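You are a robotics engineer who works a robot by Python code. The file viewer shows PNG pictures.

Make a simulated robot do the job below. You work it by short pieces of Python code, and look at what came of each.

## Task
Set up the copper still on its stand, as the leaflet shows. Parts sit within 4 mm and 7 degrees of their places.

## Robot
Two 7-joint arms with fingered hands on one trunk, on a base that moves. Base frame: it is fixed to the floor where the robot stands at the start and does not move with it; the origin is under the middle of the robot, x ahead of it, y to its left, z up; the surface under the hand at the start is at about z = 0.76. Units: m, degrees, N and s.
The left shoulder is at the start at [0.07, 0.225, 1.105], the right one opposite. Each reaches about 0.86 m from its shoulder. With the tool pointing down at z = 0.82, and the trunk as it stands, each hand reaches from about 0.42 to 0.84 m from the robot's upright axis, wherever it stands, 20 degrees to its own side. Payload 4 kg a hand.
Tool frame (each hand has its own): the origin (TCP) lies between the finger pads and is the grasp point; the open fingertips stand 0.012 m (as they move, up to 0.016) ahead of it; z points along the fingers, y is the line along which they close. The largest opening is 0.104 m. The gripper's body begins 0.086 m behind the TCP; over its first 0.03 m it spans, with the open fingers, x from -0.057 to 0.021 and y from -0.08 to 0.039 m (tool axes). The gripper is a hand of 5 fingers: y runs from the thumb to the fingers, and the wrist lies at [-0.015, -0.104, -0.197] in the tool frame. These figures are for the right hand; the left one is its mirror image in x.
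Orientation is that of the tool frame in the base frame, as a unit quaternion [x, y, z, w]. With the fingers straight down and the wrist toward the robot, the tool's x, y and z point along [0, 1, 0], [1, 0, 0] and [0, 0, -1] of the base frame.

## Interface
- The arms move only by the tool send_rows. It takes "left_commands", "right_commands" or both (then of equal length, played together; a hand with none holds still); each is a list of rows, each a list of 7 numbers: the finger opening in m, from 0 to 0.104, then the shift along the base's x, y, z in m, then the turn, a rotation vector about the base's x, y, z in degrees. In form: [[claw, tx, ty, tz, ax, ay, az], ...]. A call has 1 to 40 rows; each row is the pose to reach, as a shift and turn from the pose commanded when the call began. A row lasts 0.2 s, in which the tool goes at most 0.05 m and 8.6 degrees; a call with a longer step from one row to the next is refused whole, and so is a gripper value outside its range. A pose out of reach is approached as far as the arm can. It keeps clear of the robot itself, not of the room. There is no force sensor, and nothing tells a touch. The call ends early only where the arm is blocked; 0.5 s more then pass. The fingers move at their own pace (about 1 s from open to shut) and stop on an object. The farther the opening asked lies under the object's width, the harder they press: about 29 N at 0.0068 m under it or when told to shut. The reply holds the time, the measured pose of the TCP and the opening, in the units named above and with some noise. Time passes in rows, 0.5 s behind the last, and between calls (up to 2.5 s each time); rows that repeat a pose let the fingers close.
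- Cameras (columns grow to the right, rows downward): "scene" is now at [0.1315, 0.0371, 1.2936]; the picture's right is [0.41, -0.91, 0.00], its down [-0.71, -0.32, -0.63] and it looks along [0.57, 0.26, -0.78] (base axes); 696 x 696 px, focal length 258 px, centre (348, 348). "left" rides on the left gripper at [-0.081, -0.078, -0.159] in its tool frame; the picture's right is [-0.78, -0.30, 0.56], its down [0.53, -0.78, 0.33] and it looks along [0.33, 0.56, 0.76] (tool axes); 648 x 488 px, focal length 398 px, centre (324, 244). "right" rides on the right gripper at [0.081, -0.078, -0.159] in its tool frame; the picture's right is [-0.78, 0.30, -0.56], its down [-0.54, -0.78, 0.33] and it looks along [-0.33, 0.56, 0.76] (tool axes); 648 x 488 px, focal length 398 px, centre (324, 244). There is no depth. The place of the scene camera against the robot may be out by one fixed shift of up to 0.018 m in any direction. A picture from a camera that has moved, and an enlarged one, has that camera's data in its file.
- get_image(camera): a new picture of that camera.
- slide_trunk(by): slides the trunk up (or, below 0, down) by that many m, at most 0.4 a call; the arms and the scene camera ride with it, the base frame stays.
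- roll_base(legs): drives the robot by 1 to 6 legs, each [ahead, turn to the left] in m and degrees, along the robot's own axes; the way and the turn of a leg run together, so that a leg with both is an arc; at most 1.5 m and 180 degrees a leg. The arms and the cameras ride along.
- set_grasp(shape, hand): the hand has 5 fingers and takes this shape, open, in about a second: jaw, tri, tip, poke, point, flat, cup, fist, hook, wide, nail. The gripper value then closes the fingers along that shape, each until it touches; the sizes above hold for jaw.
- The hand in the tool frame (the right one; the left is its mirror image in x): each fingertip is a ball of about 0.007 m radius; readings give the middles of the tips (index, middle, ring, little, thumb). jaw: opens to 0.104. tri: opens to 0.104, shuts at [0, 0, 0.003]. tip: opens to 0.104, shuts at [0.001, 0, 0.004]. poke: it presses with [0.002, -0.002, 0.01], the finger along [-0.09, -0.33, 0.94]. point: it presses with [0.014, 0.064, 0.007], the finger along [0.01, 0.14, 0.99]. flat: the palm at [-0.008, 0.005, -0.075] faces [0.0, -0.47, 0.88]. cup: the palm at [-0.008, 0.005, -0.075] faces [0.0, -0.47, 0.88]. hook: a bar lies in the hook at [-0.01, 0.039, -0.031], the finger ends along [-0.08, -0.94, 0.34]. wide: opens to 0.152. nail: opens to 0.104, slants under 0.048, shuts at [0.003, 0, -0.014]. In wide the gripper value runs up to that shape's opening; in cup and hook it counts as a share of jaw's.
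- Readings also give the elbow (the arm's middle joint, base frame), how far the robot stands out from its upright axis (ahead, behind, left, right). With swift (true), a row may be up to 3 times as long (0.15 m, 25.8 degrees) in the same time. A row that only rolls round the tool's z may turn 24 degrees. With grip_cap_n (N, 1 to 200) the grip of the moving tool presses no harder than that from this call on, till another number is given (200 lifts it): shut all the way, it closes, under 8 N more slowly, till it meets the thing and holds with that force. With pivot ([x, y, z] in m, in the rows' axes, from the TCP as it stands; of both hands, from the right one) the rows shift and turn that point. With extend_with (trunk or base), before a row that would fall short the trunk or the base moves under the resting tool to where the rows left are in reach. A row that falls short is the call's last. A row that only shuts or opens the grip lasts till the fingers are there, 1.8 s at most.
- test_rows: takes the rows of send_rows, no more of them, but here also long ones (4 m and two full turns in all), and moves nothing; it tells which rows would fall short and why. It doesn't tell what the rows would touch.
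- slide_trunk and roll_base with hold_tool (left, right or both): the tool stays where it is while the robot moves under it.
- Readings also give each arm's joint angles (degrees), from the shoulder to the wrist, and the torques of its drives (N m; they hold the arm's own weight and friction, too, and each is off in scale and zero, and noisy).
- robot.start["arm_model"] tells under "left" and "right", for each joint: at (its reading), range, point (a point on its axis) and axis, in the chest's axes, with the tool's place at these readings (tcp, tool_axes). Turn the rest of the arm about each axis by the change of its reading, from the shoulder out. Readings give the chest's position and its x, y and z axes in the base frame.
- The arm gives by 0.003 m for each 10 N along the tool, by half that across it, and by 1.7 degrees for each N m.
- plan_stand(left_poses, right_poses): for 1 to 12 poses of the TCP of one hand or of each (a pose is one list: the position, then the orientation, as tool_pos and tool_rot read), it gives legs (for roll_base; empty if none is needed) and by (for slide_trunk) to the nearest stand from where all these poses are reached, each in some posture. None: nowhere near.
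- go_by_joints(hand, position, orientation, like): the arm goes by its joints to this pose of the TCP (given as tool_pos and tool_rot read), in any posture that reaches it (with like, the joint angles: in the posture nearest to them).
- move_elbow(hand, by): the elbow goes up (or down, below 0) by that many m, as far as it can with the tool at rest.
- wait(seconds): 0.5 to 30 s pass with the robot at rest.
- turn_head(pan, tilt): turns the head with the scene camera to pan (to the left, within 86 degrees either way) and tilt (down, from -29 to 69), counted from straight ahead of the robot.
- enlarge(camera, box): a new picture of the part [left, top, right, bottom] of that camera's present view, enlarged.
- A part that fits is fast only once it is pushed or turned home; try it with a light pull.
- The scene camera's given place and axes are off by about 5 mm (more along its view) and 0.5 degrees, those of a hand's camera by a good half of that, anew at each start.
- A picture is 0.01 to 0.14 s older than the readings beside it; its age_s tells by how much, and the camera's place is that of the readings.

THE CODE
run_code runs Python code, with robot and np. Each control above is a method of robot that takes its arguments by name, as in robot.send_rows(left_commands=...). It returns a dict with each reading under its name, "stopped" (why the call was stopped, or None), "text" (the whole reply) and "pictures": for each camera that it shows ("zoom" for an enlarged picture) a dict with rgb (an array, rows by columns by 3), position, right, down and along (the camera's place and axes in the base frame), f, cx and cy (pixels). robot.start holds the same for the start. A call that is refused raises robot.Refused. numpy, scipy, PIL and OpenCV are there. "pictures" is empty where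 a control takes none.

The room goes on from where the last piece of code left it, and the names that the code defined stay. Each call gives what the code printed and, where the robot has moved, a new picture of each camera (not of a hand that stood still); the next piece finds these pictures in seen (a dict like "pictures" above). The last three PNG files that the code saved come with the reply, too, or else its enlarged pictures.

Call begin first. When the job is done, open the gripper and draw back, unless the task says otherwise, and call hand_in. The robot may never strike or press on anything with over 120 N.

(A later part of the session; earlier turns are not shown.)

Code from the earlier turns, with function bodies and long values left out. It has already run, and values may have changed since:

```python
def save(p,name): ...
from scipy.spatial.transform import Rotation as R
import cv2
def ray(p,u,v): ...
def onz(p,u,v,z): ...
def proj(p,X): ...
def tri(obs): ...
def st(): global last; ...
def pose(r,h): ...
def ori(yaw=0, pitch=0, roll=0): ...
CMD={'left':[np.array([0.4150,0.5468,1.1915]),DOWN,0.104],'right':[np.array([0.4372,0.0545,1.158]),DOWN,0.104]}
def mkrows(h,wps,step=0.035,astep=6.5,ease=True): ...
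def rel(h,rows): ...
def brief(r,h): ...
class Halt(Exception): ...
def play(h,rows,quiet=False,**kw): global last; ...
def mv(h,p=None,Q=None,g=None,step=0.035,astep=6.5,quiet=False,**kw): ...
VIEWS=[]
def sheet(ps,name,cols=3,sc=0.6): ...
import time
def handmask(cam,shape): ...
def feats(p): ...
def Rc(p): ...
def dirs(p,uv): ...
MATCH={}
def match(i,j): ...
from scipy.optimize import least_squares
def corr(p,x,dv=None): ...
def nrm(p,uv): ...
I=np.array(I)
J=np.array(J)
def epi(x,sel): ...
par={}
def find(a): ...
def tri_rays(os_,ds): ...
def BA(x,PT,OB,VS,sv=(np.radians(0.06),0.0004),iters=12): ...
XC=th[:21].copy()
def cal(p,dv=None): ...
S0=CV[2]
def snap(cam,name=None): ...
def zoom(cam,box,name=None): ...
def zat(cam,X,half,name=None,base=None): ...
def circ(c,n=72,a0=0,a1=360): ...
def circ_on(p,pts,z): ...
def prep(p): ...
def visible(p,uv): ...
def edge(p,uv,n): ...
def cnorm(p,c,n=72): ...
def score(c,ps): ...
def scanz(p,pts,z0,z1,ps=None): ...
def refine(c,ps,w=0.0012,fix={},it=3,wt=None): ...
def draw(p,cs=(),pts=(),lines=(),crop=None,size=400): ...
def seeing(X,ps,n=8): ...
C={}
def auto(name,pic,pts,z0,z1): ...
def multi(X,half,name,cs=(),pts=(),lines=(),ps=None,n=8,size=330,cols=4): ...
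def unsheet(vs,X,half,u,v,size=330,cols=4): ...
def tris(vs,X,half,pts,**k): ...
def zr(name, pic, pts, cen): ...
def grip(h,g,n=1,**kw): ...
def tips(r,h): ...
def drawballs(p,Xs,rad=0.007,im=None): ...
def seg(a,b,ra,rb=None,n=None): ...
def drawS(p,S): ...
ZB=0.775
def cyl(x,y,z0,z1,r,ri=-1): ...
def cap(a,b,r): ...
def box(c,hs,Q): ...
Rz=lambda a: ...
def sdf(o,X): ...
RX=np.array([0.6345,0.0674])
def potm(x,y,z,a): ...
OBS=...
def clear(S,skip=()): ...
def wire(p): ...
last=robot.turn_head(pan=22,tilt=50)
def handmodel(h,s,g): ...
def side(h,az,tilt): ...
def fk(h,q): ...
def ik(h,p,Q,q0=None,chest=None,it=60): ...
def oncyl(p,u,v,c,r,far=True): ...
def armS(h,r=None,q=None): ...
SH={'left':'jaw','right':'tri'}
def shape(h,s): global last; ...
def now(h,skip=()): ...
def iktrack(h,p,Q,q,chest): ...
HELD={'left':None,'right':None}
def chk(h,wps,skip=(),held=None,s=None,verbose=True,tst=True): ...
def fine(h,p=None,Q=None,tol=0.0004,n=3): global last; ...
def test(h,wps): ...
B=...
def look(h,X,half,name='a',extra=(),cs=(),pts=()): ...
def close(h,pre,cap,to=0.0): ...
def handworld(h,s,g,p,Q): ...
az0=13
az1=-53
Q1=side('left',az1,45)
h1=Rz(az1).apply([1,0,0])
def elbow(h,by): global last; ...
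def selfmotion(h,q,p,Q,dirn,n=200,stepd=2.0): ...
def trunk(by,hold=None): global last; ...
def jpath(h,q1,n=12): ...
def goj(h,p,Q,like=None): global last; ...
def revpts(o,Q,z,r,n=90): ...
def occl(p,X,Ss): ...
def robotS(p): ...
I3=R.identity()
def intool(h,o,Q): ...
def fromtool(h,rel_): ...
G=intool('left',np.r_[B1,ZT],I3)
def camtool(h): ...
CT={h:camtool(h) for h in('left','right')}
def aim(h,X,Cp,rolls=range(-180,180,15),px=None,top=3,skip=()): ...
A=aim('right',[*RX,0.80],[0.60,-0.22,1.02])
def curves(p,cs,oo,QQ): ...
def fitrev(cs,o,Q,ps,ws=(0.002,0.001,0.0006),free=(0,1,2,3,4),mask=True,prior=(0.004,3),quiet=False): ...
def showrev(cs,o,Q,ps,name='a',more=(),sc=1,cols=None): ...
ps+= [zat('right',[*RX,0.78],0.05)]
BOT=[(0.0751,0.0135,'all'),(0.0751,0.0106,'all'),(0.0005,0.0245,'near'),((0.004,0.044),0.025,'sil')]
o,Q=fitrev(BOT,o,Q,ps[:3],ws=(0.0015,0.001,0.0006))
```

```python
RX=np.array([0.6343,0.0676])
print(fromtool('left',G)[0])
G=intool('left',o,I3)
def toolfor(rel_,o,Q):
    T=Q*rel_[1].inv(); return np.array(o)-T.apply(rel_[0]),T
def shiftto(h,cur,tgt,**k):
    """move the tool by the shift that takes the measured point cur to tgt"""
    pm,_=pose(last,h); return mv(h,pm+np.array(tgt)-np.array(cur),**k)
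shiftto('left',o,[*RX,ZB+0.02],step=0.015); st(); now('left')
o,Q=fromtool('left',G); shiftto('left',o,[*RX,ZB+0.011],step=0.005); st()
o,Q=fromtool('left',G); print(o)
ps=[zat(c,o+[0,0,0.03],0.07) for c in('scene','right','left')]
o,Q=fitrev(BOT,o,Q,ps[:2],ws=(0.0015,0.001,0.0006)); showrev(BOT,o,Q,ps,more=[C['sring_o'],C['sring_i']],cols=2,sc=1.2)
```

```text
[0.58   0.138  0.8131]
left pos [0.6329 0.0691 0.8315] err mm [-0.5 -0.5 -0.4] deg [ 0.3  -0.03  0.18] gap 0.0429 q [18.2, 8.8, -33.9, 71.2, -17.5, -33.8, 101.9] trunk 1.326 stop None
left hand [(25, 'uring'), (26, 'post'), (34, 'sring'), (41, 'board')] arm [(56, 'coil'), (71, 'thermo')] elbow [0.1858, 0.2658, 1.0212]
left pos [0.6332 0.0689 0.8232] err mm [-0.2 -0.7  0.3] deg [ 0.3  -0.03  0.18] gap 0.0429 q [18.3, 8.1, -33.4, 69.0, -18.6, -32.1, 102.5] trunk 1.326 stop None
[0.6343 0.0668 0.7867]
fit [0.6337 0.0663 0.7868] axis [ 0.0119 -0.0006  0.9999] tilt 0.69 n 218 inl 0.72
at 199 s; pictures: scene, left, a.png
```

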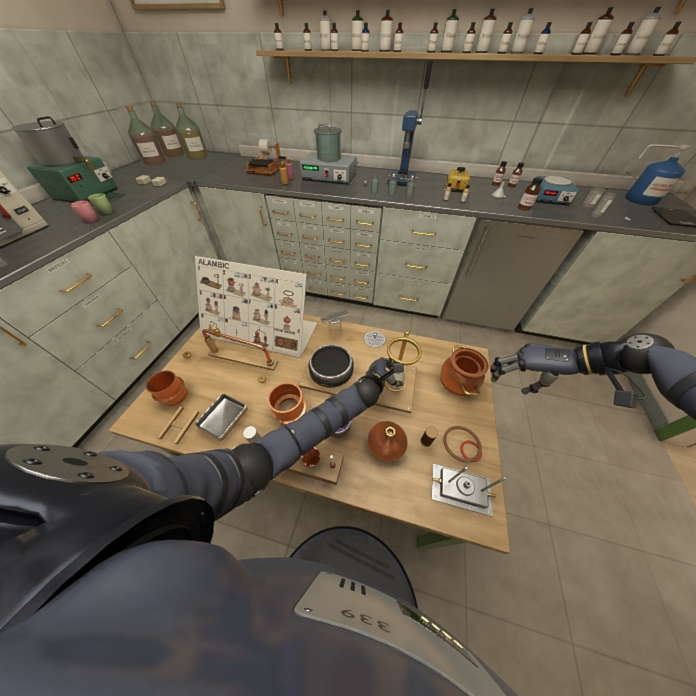

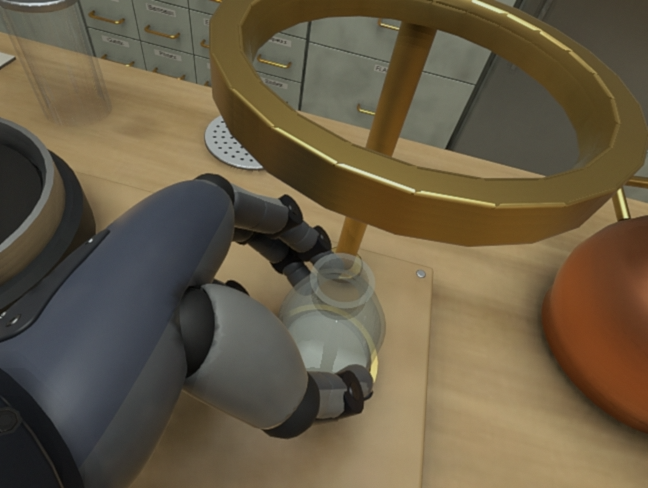

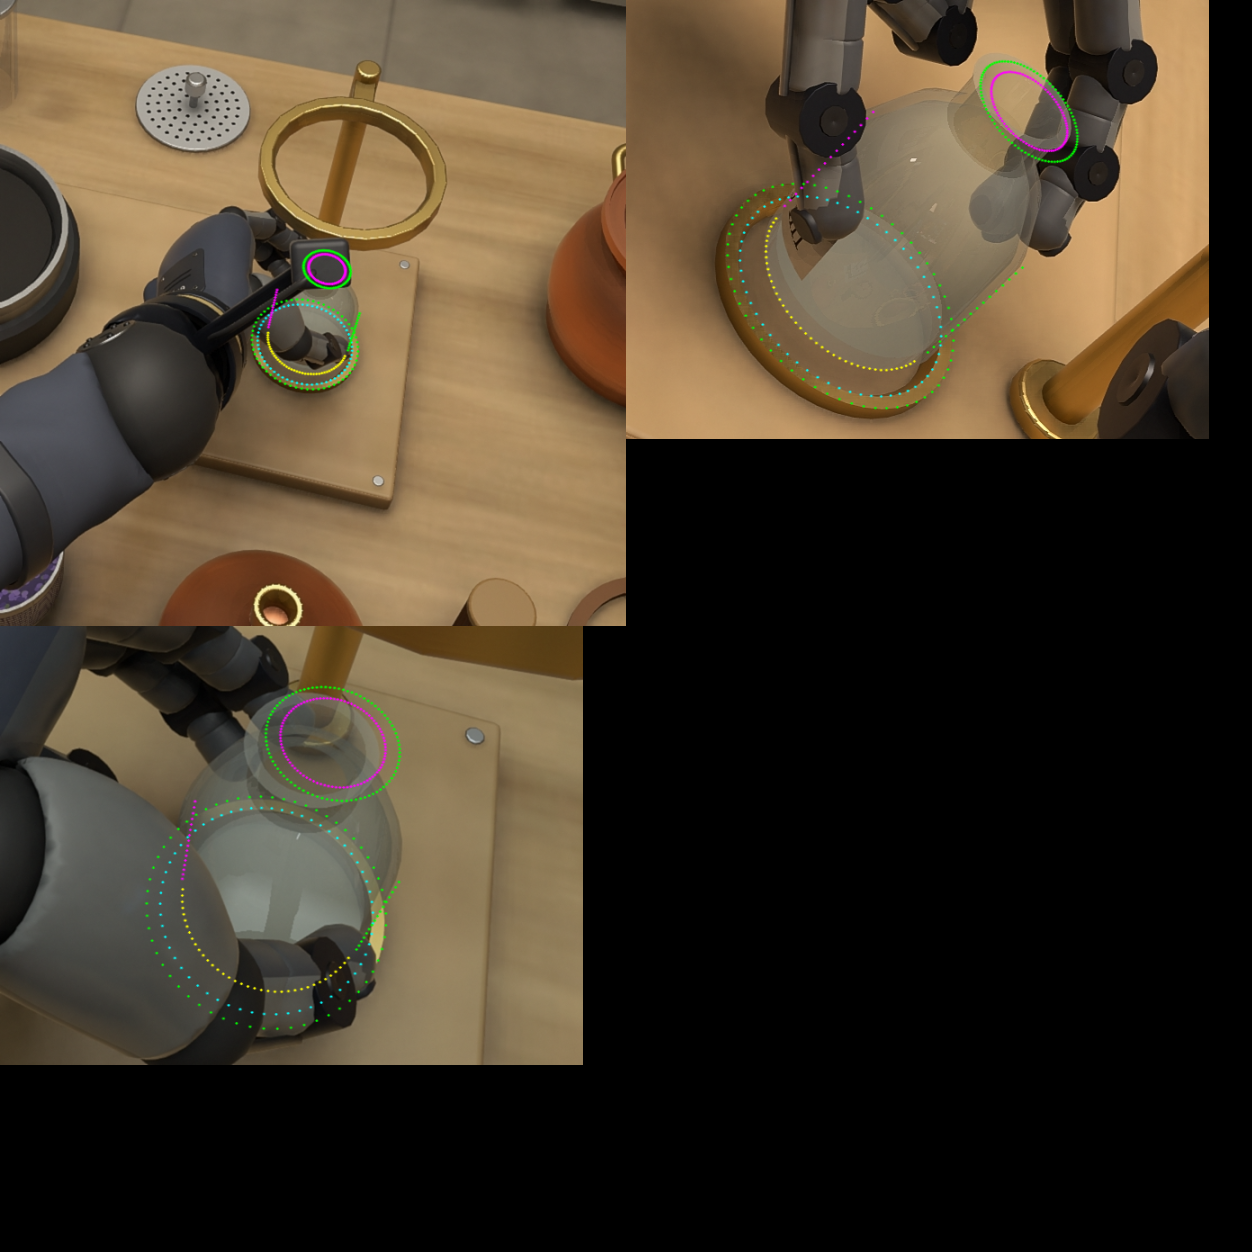

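```python
p0=CMD['left'][0]+[0.0006,0.0008,0]
mv('left',p0+[0,0,-0.006],step=0.003); mv('left',p0+[0,0,-0.012],step=0.003); st(); brief(last,'left')
a=zat('right',[*RX,0.80],0.06)
grip('left',0.05);grip('left',0.058);grip('left',0.072); st()
b=zat('right',[*RX,0.80],0.06)
mv('left',CMD['left'][0]-h1*0.03+[0,0,0.015],step=0.012); mv('left',CMD['left'][0]-h1*0.05+[0,0,0.03],step=0.02); now('left')
mv('left',CMD['left'][0]-h1*0.02+[0,0,0.10],step=0.03); st(); now('left'); HELD['left']=None
ps=[zat(c,[*RX,0.81],0.07) for c in('scene','right','left')]
o,Q=fitrev(BOT,[*RX,ZB],I3,ps,ws=(0.002,0.001,0.0006),free=(0,1,2)); showrev(BOT,o,Q,ps,more=[C['sring_o'],C['sring_i']],cols=2,sc=1.2)
sheet([a,b],'b',cols=2,sc=1)
```

```text
left pos [0.6344 0.0703 0.8167] err mm [ 0.4 -0.1 -0.2] deg [ 0.3  -0.03  0.18] gap 0.0429 q [18.3, 7.8, -33.0, 67.7, -19.3, -30.9, 102.8] trunk 1.326 stop None
left pos [0.6341 0.0701 0.8131] err mm [ 0.1 -0.3  2.2] deg [ 0.18 -0.26  0.17] gap 0.0431 q [18.8, 8.2, -34.3, 66.7, -20.2, -30.4, 105.0] trunk 1.3256 stop None
left pos [0.6341 0.0702 0.813 ] err mm [ 0.1 -0.2  2.1] deg [ 0.14 -0.36  0.19] gap 0.0431 q [18.8, 8.2, -34.3, 66.8, -20.2, -30.3, 105.0] trunk 1.3256 stop None
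left pos [0.6151 0.0943 0.8248] err mm [-0.8 -0.  -1.1] deg [ 0.25 -0.13  0.2 ] gap 0.0723 q [15.2, 13.2, -34.2, 75.5, -16.1, -33.3, 102.9] trunk 1.3248 stop None
left pos [0.5857 0.1344 0.8556] err mm [-0.1  0.1 -0.3] deg [ 0.25 -0.13  0.2 ] gap 0.0723 q [10.1, 21.8, -32.9, 89.2, -9.6, -38.1, 100.3] trunk 1.3248 stop None
left hand [(32, 'heater'), (65, 'board'), (73, 'uring'), (79, 'table')] arm [(45, 'coil'), (95, 'thermo')] elbow [0.1418, 0.3364, 1.0217]
left pos [0.5745 0.151  0.9553] err mm [ 0.7  0.7 -0.6] deg [ 0.21 -0.11  0.29] gap 0.0723 q [12.2, 30.6, -32.2, 108.0, 0.5, -53.6, 98.2] trunk 1.3247 stop None
left hand [(48, 'uring'), (113, 'post'), (116, 'heater'), (151, 'basket')] arm [(103, 'coil'), (176, 'thermo')] elbow [0.1465, 0.3864, 1.0459]
fit [0.6343 0.0683 0.776 ] axis [0. 0. 1.] tilt 0.0 n 465 inl 0.65
at 211 s; pictures: scene, left, a.png, b.png
```

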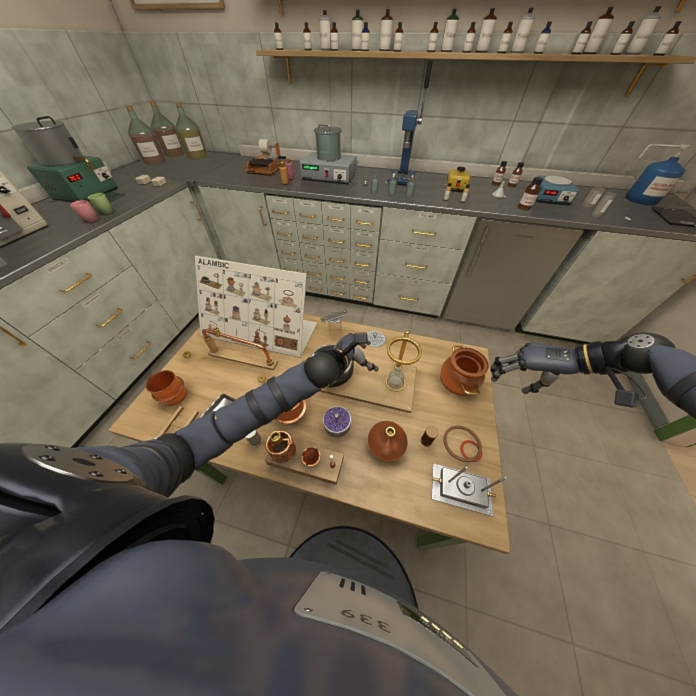

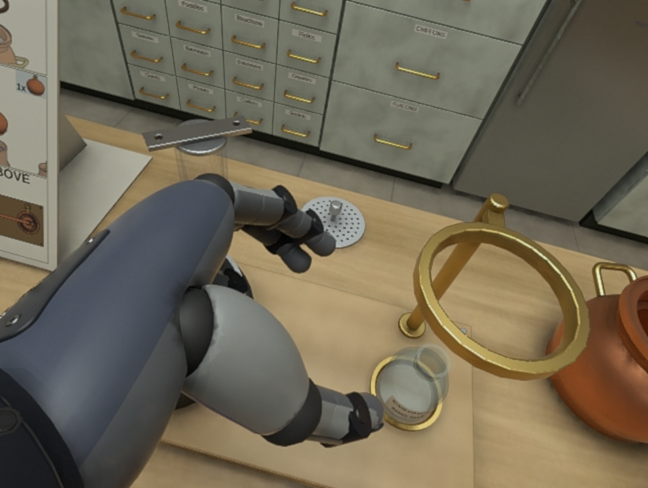

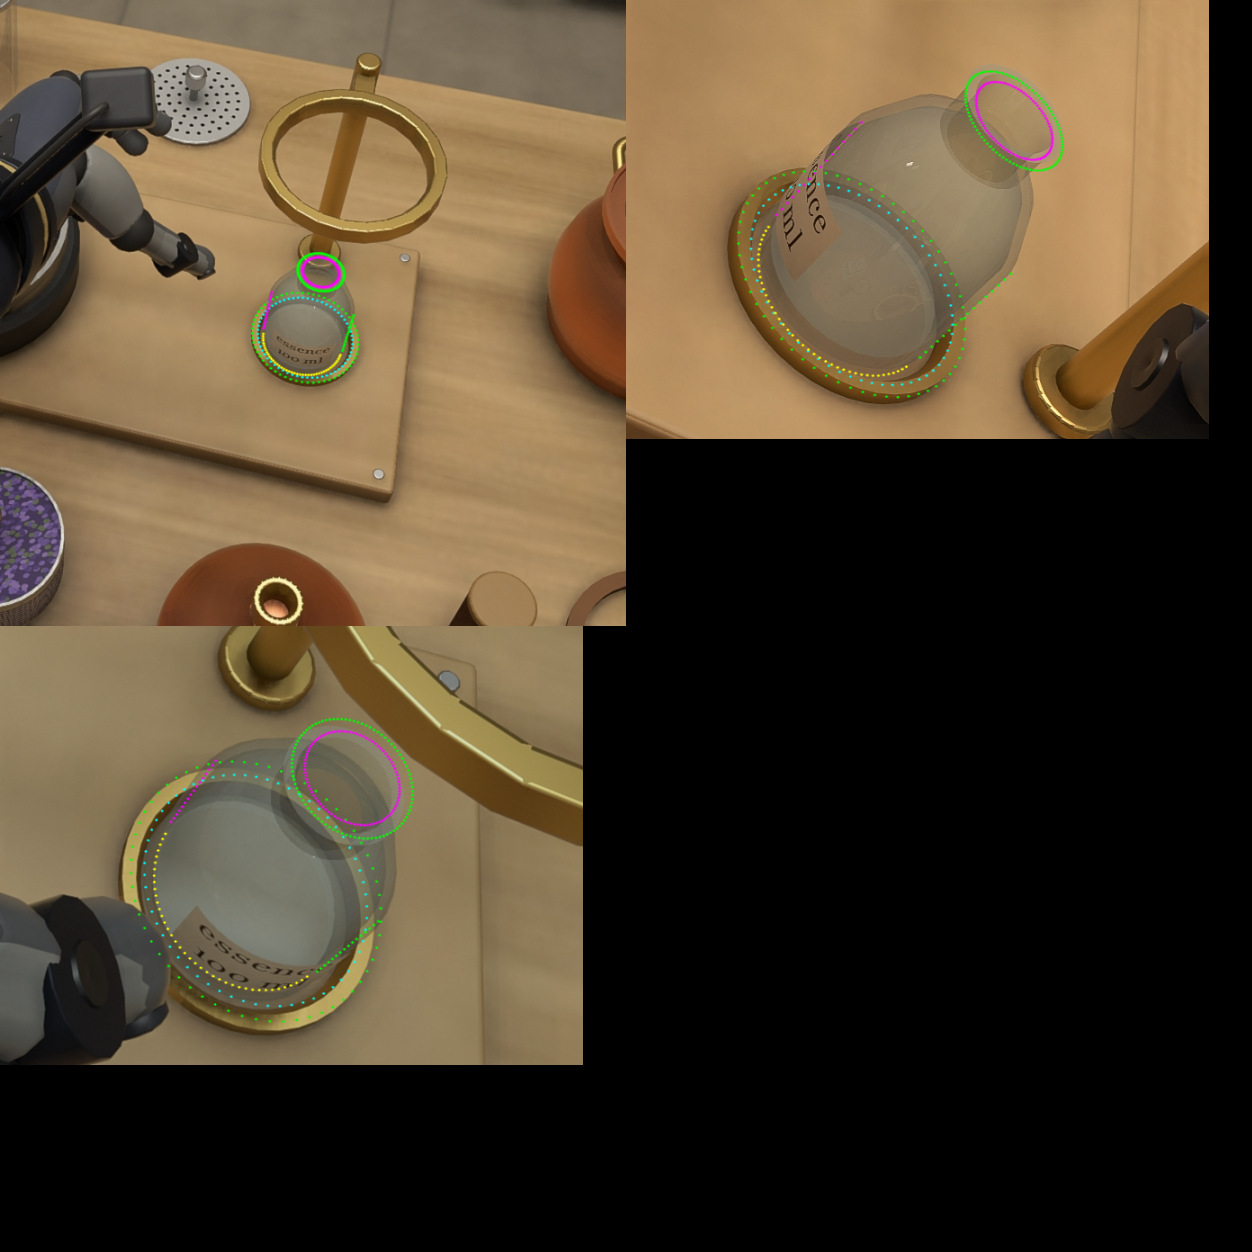

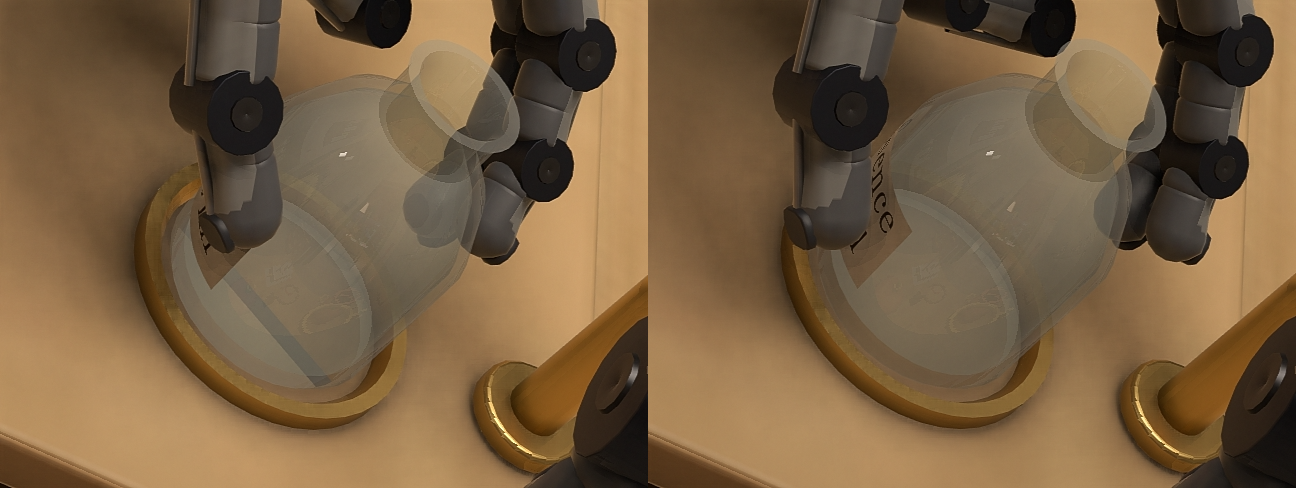

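```python
BOTX=o.copy(); OBS['bottle']=[cyl(*BOTX[:2],ZB,0.827,0.0256),cyl(*BOTX[:2],ZB,0.851,0.0136)]
T=tips(last,'left'); X=(T[0]+T[4])/2
qs=[zat(c,X,0.06) for c in('scene','right','left')]
sheet([drawballs(p,T[[0,1,4]]) for p in qs]+[drawballs(b,tips(b['rd'],'left')[[0,1,4]])],'a',cols=2,sc=1)
```

```text
at 211 s; pictures: a.png
```

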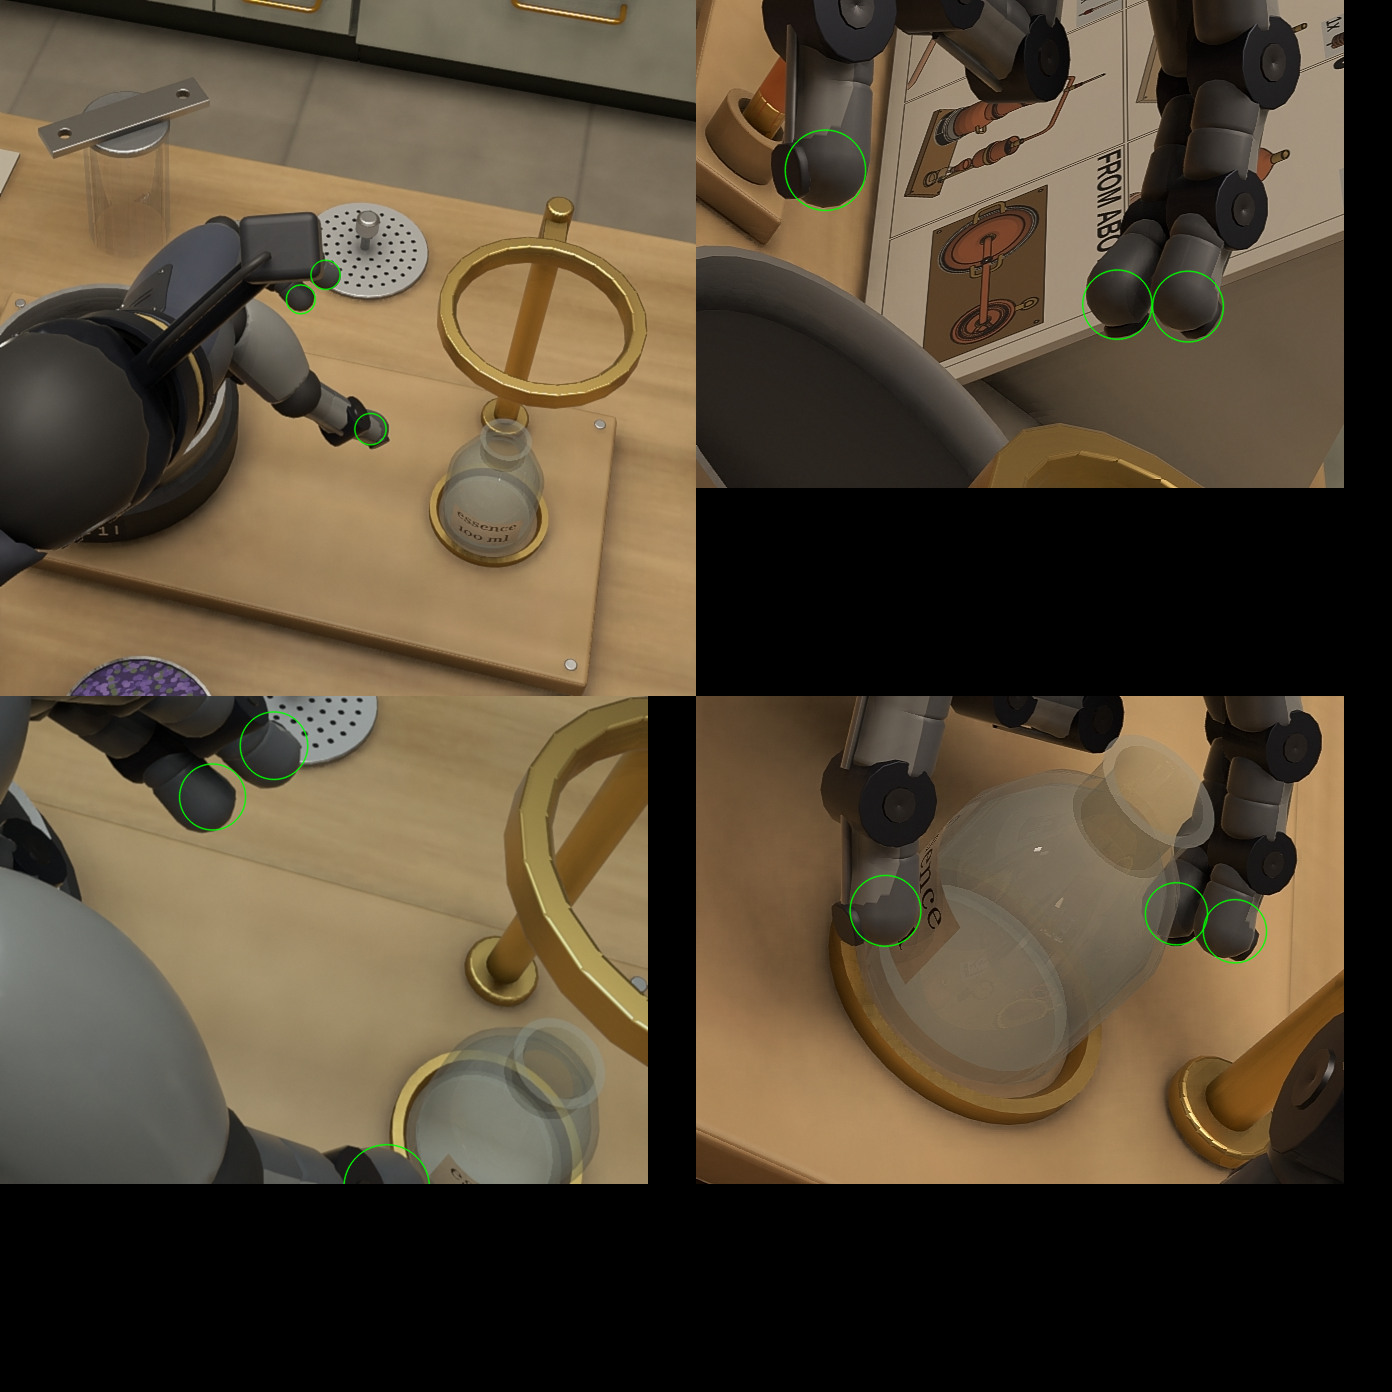

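```python
def raw(cam,box=None):
    r=robot.get_image(camera=cam) if box is None else robot.enlarge(camera=cam,box=box)
    p=dict(r['pictures'][cam if box is None else 'zoom']); p['cam']=cam; p['rd']={k:v for k,v in last.items() if k not in('pictures','text')}; return p
n0=len(VIEWS)
def addv(h):
    st(); VIEWS.append(raw(h)); VIEWS.append(raw(h,[324,0,648,244] if h=='left' else [0,0,324,244]))
addv('left'); addv('right'); VIEWS.append(raw('scene',[270,290,490,510])); VIEWS.append(raw('scene',[170,230,370,430]))
W=[([0.46,0.27,1.0],side('left',-70,45),None),([0.44,0.42,1.0],side('left',-60,55),None),([0.42,0.50,0.98],side('left',-40,45),None),([0.42,0.55,0.98],ori(20,10),None),([0.45,0.60,0.99],ori(10,0),None)]
chk('left',W)
for p_,Q_,_ in W: mv('left',p_,Q_,quiet=True); addv('left')
now('left')
W=[([0.52,-0.10,1.0],side('right',70,40),None),([0.46,0.0,1.02],side('right',100,40),None),([0.48,0.05,1.02],ori(45,10),None)]
chk('right',W)
```

```text
[0.46 0.27 1.  ] hand [(62, 'uring'), (119, 'heater'), (131, 'post')] arm [(116, 'coil')] held [] ik 0.0 [-13  74 -18 122  26 -22  98]
[0.44 0.42 1.  ] hand [(135, 'coil'), (136, 'col'), (160, 'heater')] arm [(191, 'coil')] held [] ik 0.0 [-64  75  27 106  24   8 111]
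[0.42 0.5  0.98] hand [(138, 'col'), (140, 'pipe'), (165, 'coil')] arm [(244, 'white')] held [] ik 0.0 [-61  64  32 110  23 -15 108]
[0.42 0.55 0.98] hand [(127, 'pipe'), (142, 'col'), (170, 'white')] arm [(260, 'coil')] held [] ik 0.0057 [-60  71  37 109  34 -34  54]
[0.45 0.6  0.99] hand [(90, 'pipe'), (167, 'prack'), (172, 'cup')] arm [(292, 'pipe')] held [] ik 0.0 [-60  84  39  89  81 -32   9]
every row is in reach
left hand [(91, 'pipe'), (168, 'prack'), (173, 'cup'), (185, 'leaflet')] arm [(293, 'pipe'), (304, 'cup')] elbow [0.0526, 0.5515, 1.2837]
[ 0.52 -0.1   1.  ] hand [(118, 'fixture'), (135, 'pot'), (139, 'uring')] arm [(169, 'fixture')] held [] ik 0.0686 [ 105   31 -147  121  164   50    2]
[0.46 0.   1.02] hand [(109, 'uring'), (121, 'fixture'), (153, 'onion')] arm [(190, 'fixture')] held [] ik 0.063 [ 108   24 -147  119  162   32    1]
[0.48 0.05 1.02] hand [(91, 'uring'), (143, 'onion'), (149, 'fixture')] arm [(201, 'fixture')] held [] ik 0.0956 [ 124  -10 -147  115  164   33  -17]
every row is in reach
at 225 s; pictures: scene, left, 392_zoom.png, 396_zoom.png, 400_zoom.png
```

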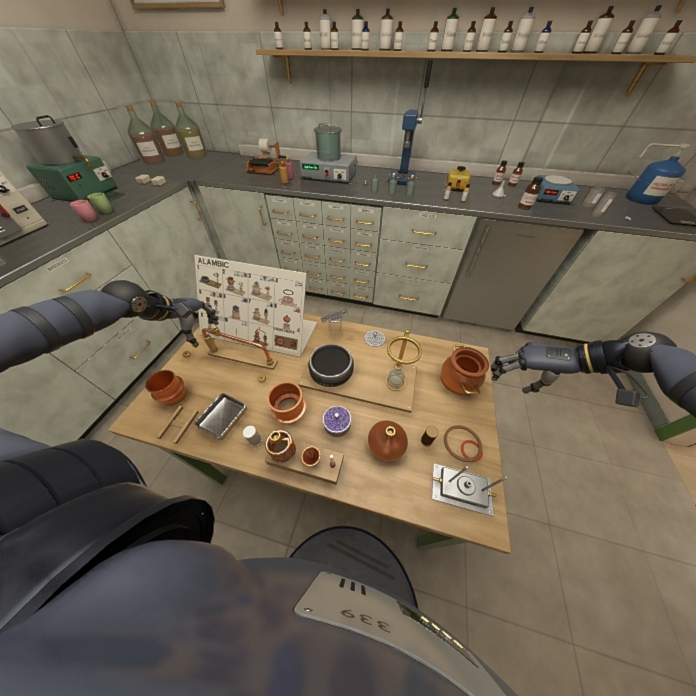

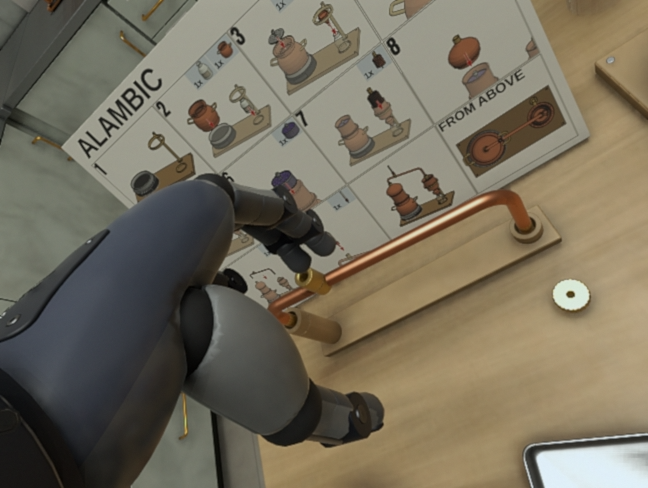

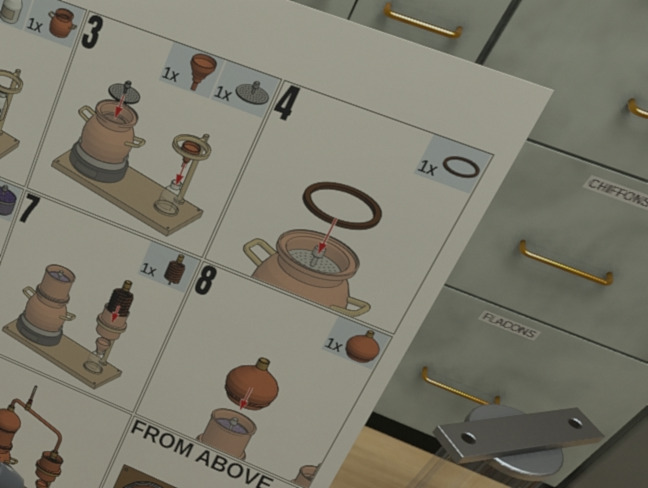

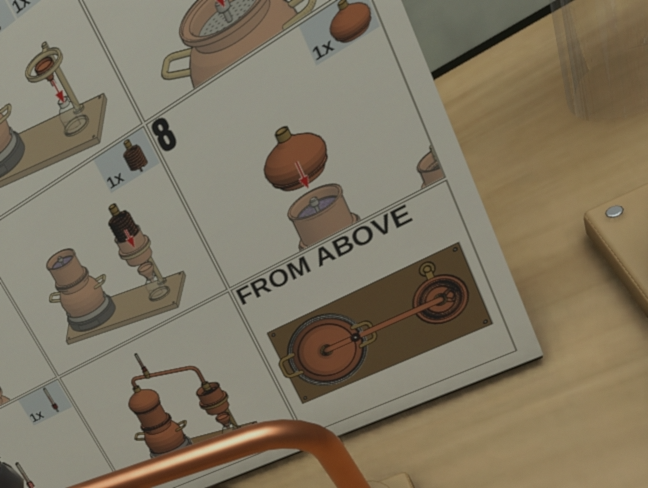

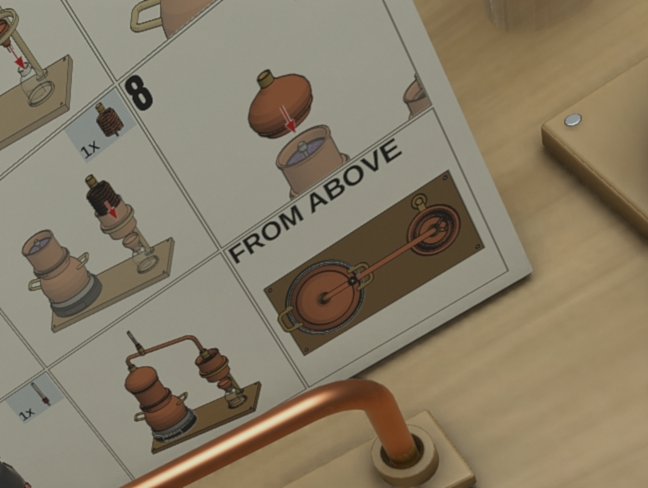

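```python
tp=np.array([0.50,-0.28,1.12]); Q=ori(20,0); q,e,el,mg=ik('right',tp,Q,q0=[0,75,10,90,80,-70,-10]); print(q,e,el,jpath('right',q))
goj('right',tp,Q,q)
W=[([0.52,-0.10,1.02],side('right',70,40),None),([0.46,0.0,1.02],side('right',100,40),None),([0.48,0.0,1.02],ori(55,10),None),([0.55,-0.15,1.02],ori(20,0),None)]
chk('right',W)
```

```text
[ 44.4297  67.1614 -37.642  120.7257  65.1716 -72.0127  24.8275] 1.4649538678478817e-05 [ 0.1799 -0.5253  1.2355] ((135, 'pot'), (272, 'fixture'))
right pos [ 0.5002 -0.2808  1.1196] err mm [ 0.2 -0.8 -0.4] deg [-0.2  -0.28  0.11] gap 0.0602 q [43.7, 67.0, -37.1, 120.5, 64.9, -71.7, 24.2] trunk 1.3259 stop None
right hand [(210, 'fixture'), (299, 'pot'), (327, 'uring'), (329, 'brown')] arm [(359, 'fixture'), (463, 'table')] elbow [0.1783, -0.5227, 1.2342]
[ 0.52 -0.1   1.02] hand [(135, 'fixture'), (147, 'uring'), (179, 'brown')] arm [(184, 'fixture')] held [] ik 0.0 [ 20  38 -38 122  17 -63  87]
[0.46 0.   1.02] hand [(109, 'uring'), (130, 'fixture'), (153, 'onion')] arm [(178, 'fixture')] held [] ik 0.0 [ 29  36 -51 119  38 -54  65]
[0.48 0.   1.02] hand [(100, 'uring'), (146, 'fixture'), (150, 'onion')] arm [(181, 'fixture')] held [] ik 0.0 [ 51  36 -68 114  47 -54  18]
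[ 0.55 -0.15  1.02] hand [(98, 'uring'), (130, 'fixture'), (162, 'onion')] arm [(211, 'fixture')] held [] ik 0.0 [ 52  45 -61 109  43 -69  39]
every row is in reach
at 228 s; pictures: scene, right
```

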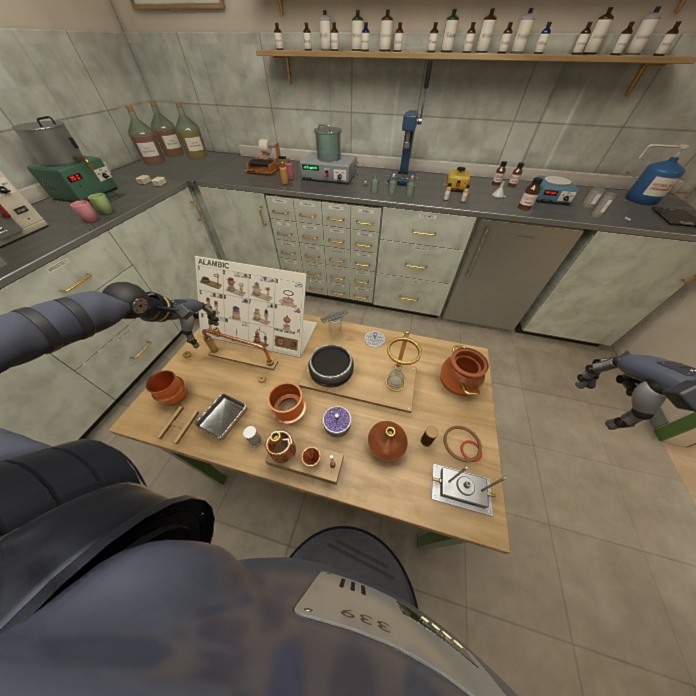

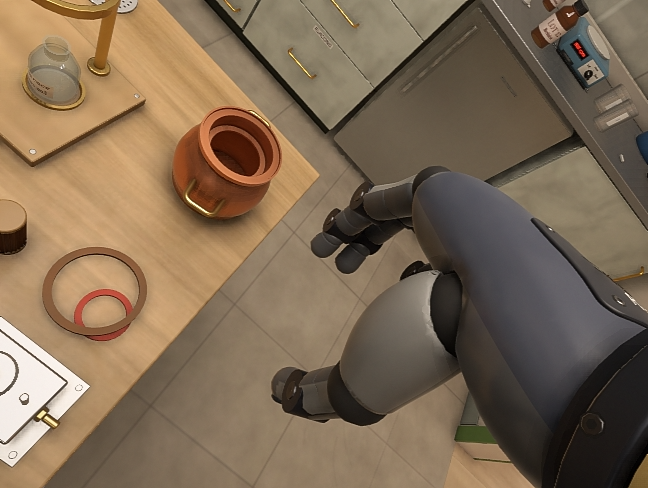

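```python
addv('right')
def rawat(cam,X,half):
    b=snap(cam); u,v=proj(b,X); d=(np.array(X)-b['position'])@b['along']; H,W=b['rgb'].shape[:2]
    w=max(half/d*b['f'],W/12); hh=w*H/W; u=np.clip(u,w,W-w);v=np.clip(v,hh,H-hh)
    return raw(cam,[int(round(a)) for a in(u-w,v-hh,u+w,v+hh)])
POTP=[rawat('right',[0.737,-0.131,0.83],0.12),rawat('scene',[0.737,-0.131,0.83],0.12)]; GASP=[rawat('right',[0.517,-0.168,0.765],0.08),rawat('scene',[0.517,-0.168,0.765],0.08)]
for p_,Q_,_ in W: mv('right',p_,Q_,quiet=True); addv('right')
POTP.append(rawat('right',[0.737,-0.131,0.83],0.12)); GASP.append(rawat('right',[0.517,-0.168,0.765],0.08))
t0=time.time()
for p in VIEWS: feats(p)
for j in range(n0,len(VIEWS)):
    for i in range(j):
        if VIEWS[i]['cam']=='scene' and VIEWS[i]['f']<270 and i not in(2,27): continue
        MATCH[i,j]=match(i,j)
print(time.time()-t0)
def tracks(x):
    global I,J,A,B
    I=[];J=[];A=[];B=[];KA=[];KB=[]
    for (i,j),m in MATCH.items():
        if len(m)<4: continue
        a,b=VIEWS[i],VIEWS[j]
        I+= [i]*len(m);J+=[j]*len(m);A.append(nrm(a,a['kp'][m[:,0]]));B.append(nrm(b,b['kp'][m[:,1]]));KA+=list(m[:,0]);KB+=list(m[:,1])
    I=np.array(I);J=np.array(J);A=np.vstack(A);B=np.vstack(B);KA=np.array(KA);KB=np.array(KB); al=np.arange(len(I))
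    e,s1,s2,bl=epi(x,al); good=al[((abs(e)<0.005)&(s1>0.15)&(s2>0.15)&(s1<4)&(s2<4)&(bl>0.06))]
    par.clear()
    for g in good: par[find((I[g],KA[g]))]=find((J[g],KB[g]))
    tr={}
    for a in list(par): tr.setdefault(find(a),[]).append(a)
    cs=[corr(p,x) for p in VIEWS]; PT=[];OB=[]
    for t in tr.values():
        t=list({v:k for v,k in t}.items())
        while len(t)>=3:
            os_=np.array([cs[v][0] for v,k in t]);ds=np.array([cs[v][1]@nrm(VIEWS[v],VIEWS[v]['kp'][[k]])[0] for v,k in t])
            X=tri_rays(os_,ds); u=X-os_; u/=np.linalg.norm(u,axis=1,keepdims=True); er=np.linalg.norm(u-ds,axis=1)
            if er.max()<0.009:
                if np.ptp(os_,axis=0).max()>0.1 and np.linalg.norm(X)<5:
                    for v,k in t: OB.append((v,len(PT),*VIEWS[v]['kp'][k],VIEWS[v]['ks'][k]))
                    PT.append(X)
                break
            t.pop(int(er.argmax()))
    return np.array(PT),np.array(OB)
PT,OB=tracks(XC); print(len(PT),np.bincount(OB[:,0].astype(int)))
th,P,sd=BA(XC,PT,OB,VIEWS,iters=8)
for k in range(3): print(np.degrees(th[6*k:6*k+3]),th[6*k+3:6*k+6]*1000,'sd',np.degrees(sd[6*k:6*k+3]),sd[6*k+3:6*k+6]*1000)
print(th[18:21]*1000,sd[18:21]*1000,time.time()-t0)
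dv=th[21:].reshape(-1,6)
for p,d in list(zip(VIEWS,dv))[n0:]: print(p['cam'],np.round(np.degrees(d[:3]),2),np.round(d[3:]*1000,1))
sheet(POTP+GASP,'a',sc=0.7)
```

```text
60.918519258499146
2521 [183 448 369 115  82 174 177 155 159  30 163 258 434 230 276 203 132 226 205 282 284 511 258 176 240 244 230 370 627 324  72 291  92 427  81 148  82  76  58
 394 794 303  79 407  98 547 329 492 237 485 235 110  49  89  82 242 284 259 271  89  38]
med px 0.2438628749691587
[ 0.0351 -0.2181 -0.0618] [ 0.7986 -1.2605 -0.8841] sd [0.0191 0.0179 0.0227] [0.1431 0.1564 0.2942]
[-0.004   0.0544 -0.4103] [-1.8378  2.8199 -5.2823] sd [0.0207 0.0197 0.0233] [0.1889 0.1916 0.3028]
[ 0.1089  0.193  -0.2699] [ 2.3387 -0.7914 10.4341] sd [0.0219 0.0211 0.0237] [0.5351 0.9303 1.0393]
[-3.5603  8.1781  8.878 ] [0.6085 0.5687 1.3114] 73.2103579044342
left [-0.   -0.12 -0.04] [ 0.8 -0.5  0.3]
left [ 0.02 -0.11 -0.05] [ 0.6 -0.6  0.6]
right [-0.03  0.05 -0.05] [ 0.3  0.1 -0.1]
right [-0.   -0.03 -0.03] [-0.  -0.1 -0.2]
scene [-0.01  0.01  0.  ] [0.  0.  0.1]
scene [-0.  0.  0.] [ 0.   0.  -0.2]
left [ 0.03 -0.02  0.04] [-0.7  0.3  0.6]
left [ 0.01 -0.04  0.04] [-0.1  0.1 -0.2]
left [ 0.02  0.01 -0.03] [-0.1 -0.6  0.2]
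left [ 0.01  0.02 -0.03] [-0.  -0.6  0.1]
left [-0.03  0.03  0.03] [-1.  -0.6 -0.1]
left [-0.04  0.02  0.02] [-1.1 -0.5 -0.1]
left [-0.03 -0.02  0.  ] [-0.3 -0.  -0.3]
left [-0.04 -0.    0.01] [-0.2 -0.  -0.1]
left [-0.   -0.07  0.06] [ 1.2  1.  -0.1]
left [ 0.01 -0.09  0.08] [ 1.   0.9 -0. ]
right [-0.06 -0.05  0.01] [-0.2 -0.1 -0. ]
right [-0.04 -0.03  0.  ] [-0.1 -0.3 -0. ]
right [-0.02 -0.04 -0.  ] [-0.2 -0.2 -0.3]
right [-0.03 -0.04 -0.01] [-0.2  0.1 -0.1]
right [-0.08  0.06  0.01] [-0.1 -0.1 -0.5]
right [-0.06  0.06  0.01] [ 0.   0.1 -0.8]
right [0.1  0.05 0.03] [-0.4  0.2  0.2]
right [0.1  0.03 0.02] [-0.6  0.3  0.1]
right [-0.01  0.08  0.01] [-0.2 -0.  -0.1]
right [-0.    0.09  0.01] [ 0.1  0.2 -0. ]
at 240 s; pictures: scene, right, a.png
```

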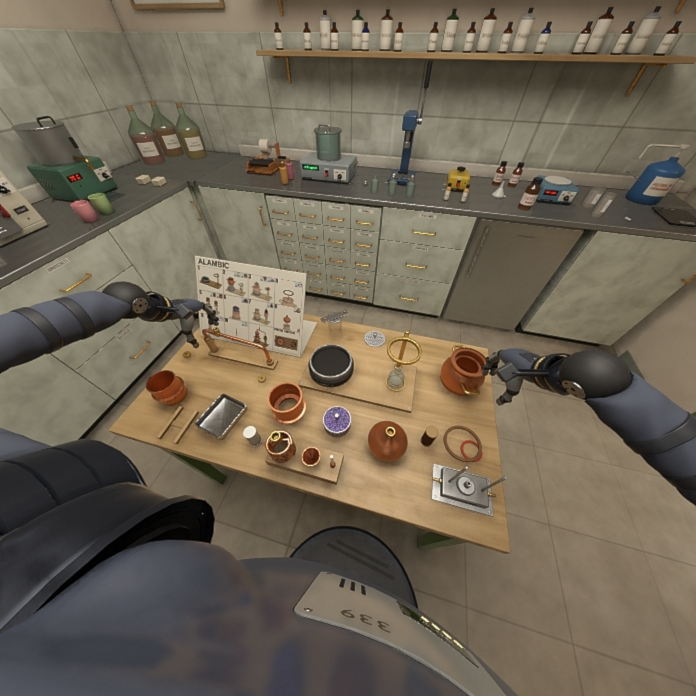

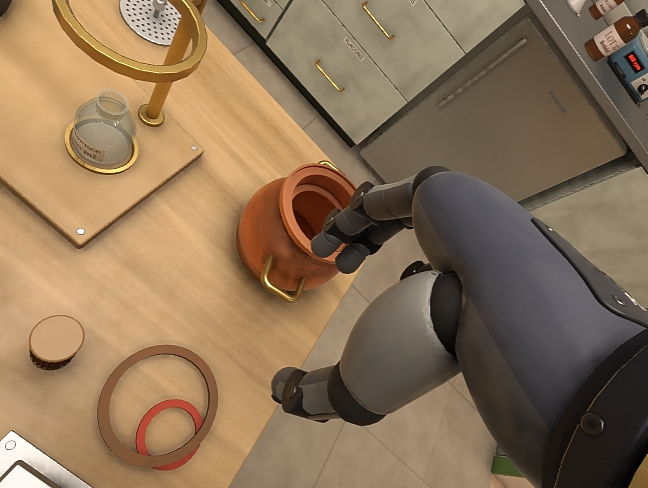

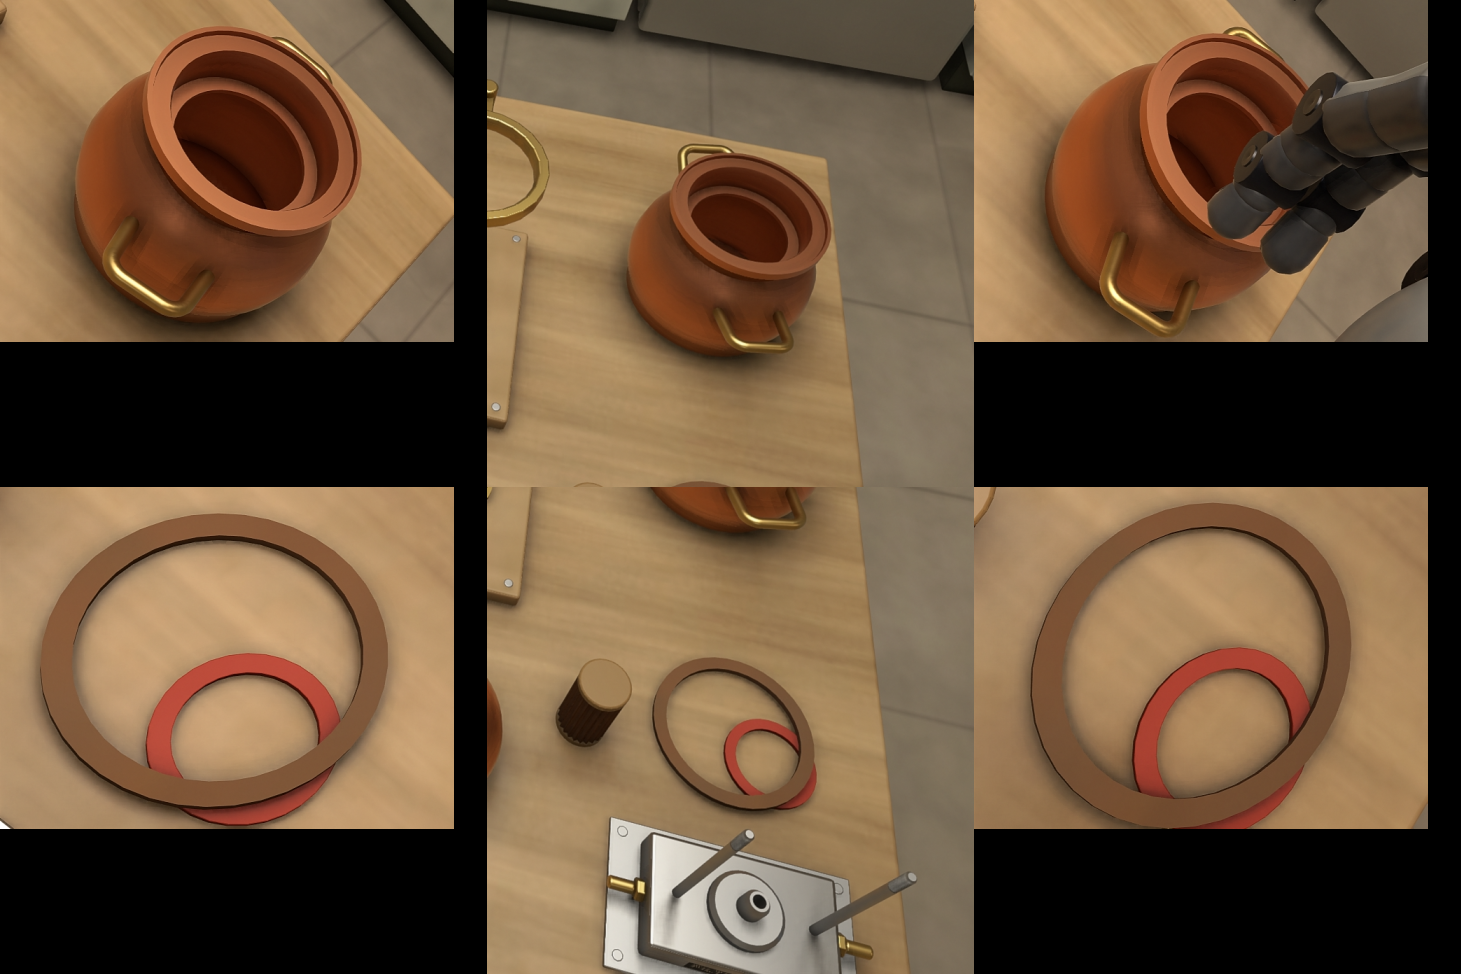

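```python
XC=th[:21].copy(); CV=[cal(p,d) for p,d in zip(VIEWS,dv)]; HV=[p for p in CV if p['cam']!='scene']; SZ=[p for p in CV if p['cam']=='scene' and p['f']>300]
CT={h:camtool(h) for h in('left','right')}
POTP=[cal(p) for p in POTP]; GASP=[cal(p) for p in GASP]
for n in['heat_o','heat_i','col_o','bask_o','sring_o','uring_o','sieve','pot_o','gask_o','funnel','coil_s','cup_o','onion_s']:
    c=refine(C[n],HV+SZ+POTP+GASP,w=0.001); print(n,c,np.round((c-C[n])*1000,1)); C[n]=c
k=1/0.7
hA=tri([(POTP[0],111*k,268*k),(POTP[1],(737-487)*k,346*k),(POTP[2],(1110-974)*k,292*k)]); hB=tri([(POTP[0],177*k,312*k),(POTP[1],(789-487)*k,347*k),(POTP[2],(1173-974)*k,331*k)]); print(hA,hB)
m=(hA[0]+hB[0])/2-C['pot_o'][:3]; print(np.degrees(np.arctan2(-m[1],-m[0])),np.linalg.norm(m[:2]))
print('leg foot',onz(S0,431,537,0.0),onz(S0,213,457,0),'base front',onz(S0,340,511,0.25))
last=robot.turn_head(pan=10,tilt=69); st(); zoom('scene',[100,250,600,696-0],'b')
```

```text
heat_o [0.6054 0.2904 0.8279 0.07  ] [-0.1 -0.1 -1.2 -0.1]
heat_i [0.6055 0.2903 0.8281 0.066 ] [-0.2 -0.1 -1.1  0.1]
col_o [0.4198 0.3524 0.8447 0.05  ] [-0.1 -0.1 -1.3 -0.1]
bask_o [0.4324 0.1927 0.7993 0.0411] [ 0.1 -0.  -0.5  0.1]
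sring_o [0.6341 0.0673 0.781  0.0328] [-0.3 -0.1 -0.9  0. ]
uring_o [0.6343 0.0675 0.9545 0.0489] [-0.3  0.  -1.  -0.1]
sieve [0.8117 0.1977 0.764  0.0413] [-0.3 -0.1 -1.2  0.1]
pot_o [ 0.7365 -0.131   0.8732  0.0568] [-0.6 -0.2  0.2  0.8]
gask_o [ 0.5167 -0.1684  0.7662  0.0532] [ 0.   0.1 -0.9 -0.1]
funnel [0.3036 0.2094 0.8216 0.0241] [-0.1 -0.1 -1.2  0. ]
coil_s [0.2932 0.2907 0.9048 0.0116] [-0.1  0.  -1.6 -0.1]
cup_o [0.3209 0.7249 0.853  0.0406] [-0.2 -1.3  1.4 -0.3]
onion_s [0.4299 0.0364 0.8592 0.0117] [-0.1  0.  -1.2 -0. ]
(array([ 0.6441, -0.1442,  0.8328]), [0.00034801111007363674, 0.0007546591381408428, 0.0009896411627556495]) (array([ 0.6554, -0.1783,  0.8349]), [0.0005629665601242281, 0.0003165324549631374, 0.0008608418012485638])
19.231650128313277 0.09186325425615627
leg foot [ 0.3318 -0.2429  0.    ] [0.2043 0.7821 0.    ] base front [0.2352 0.1156 0.25  ]
at 242 s; pictures: scene, b.png
```

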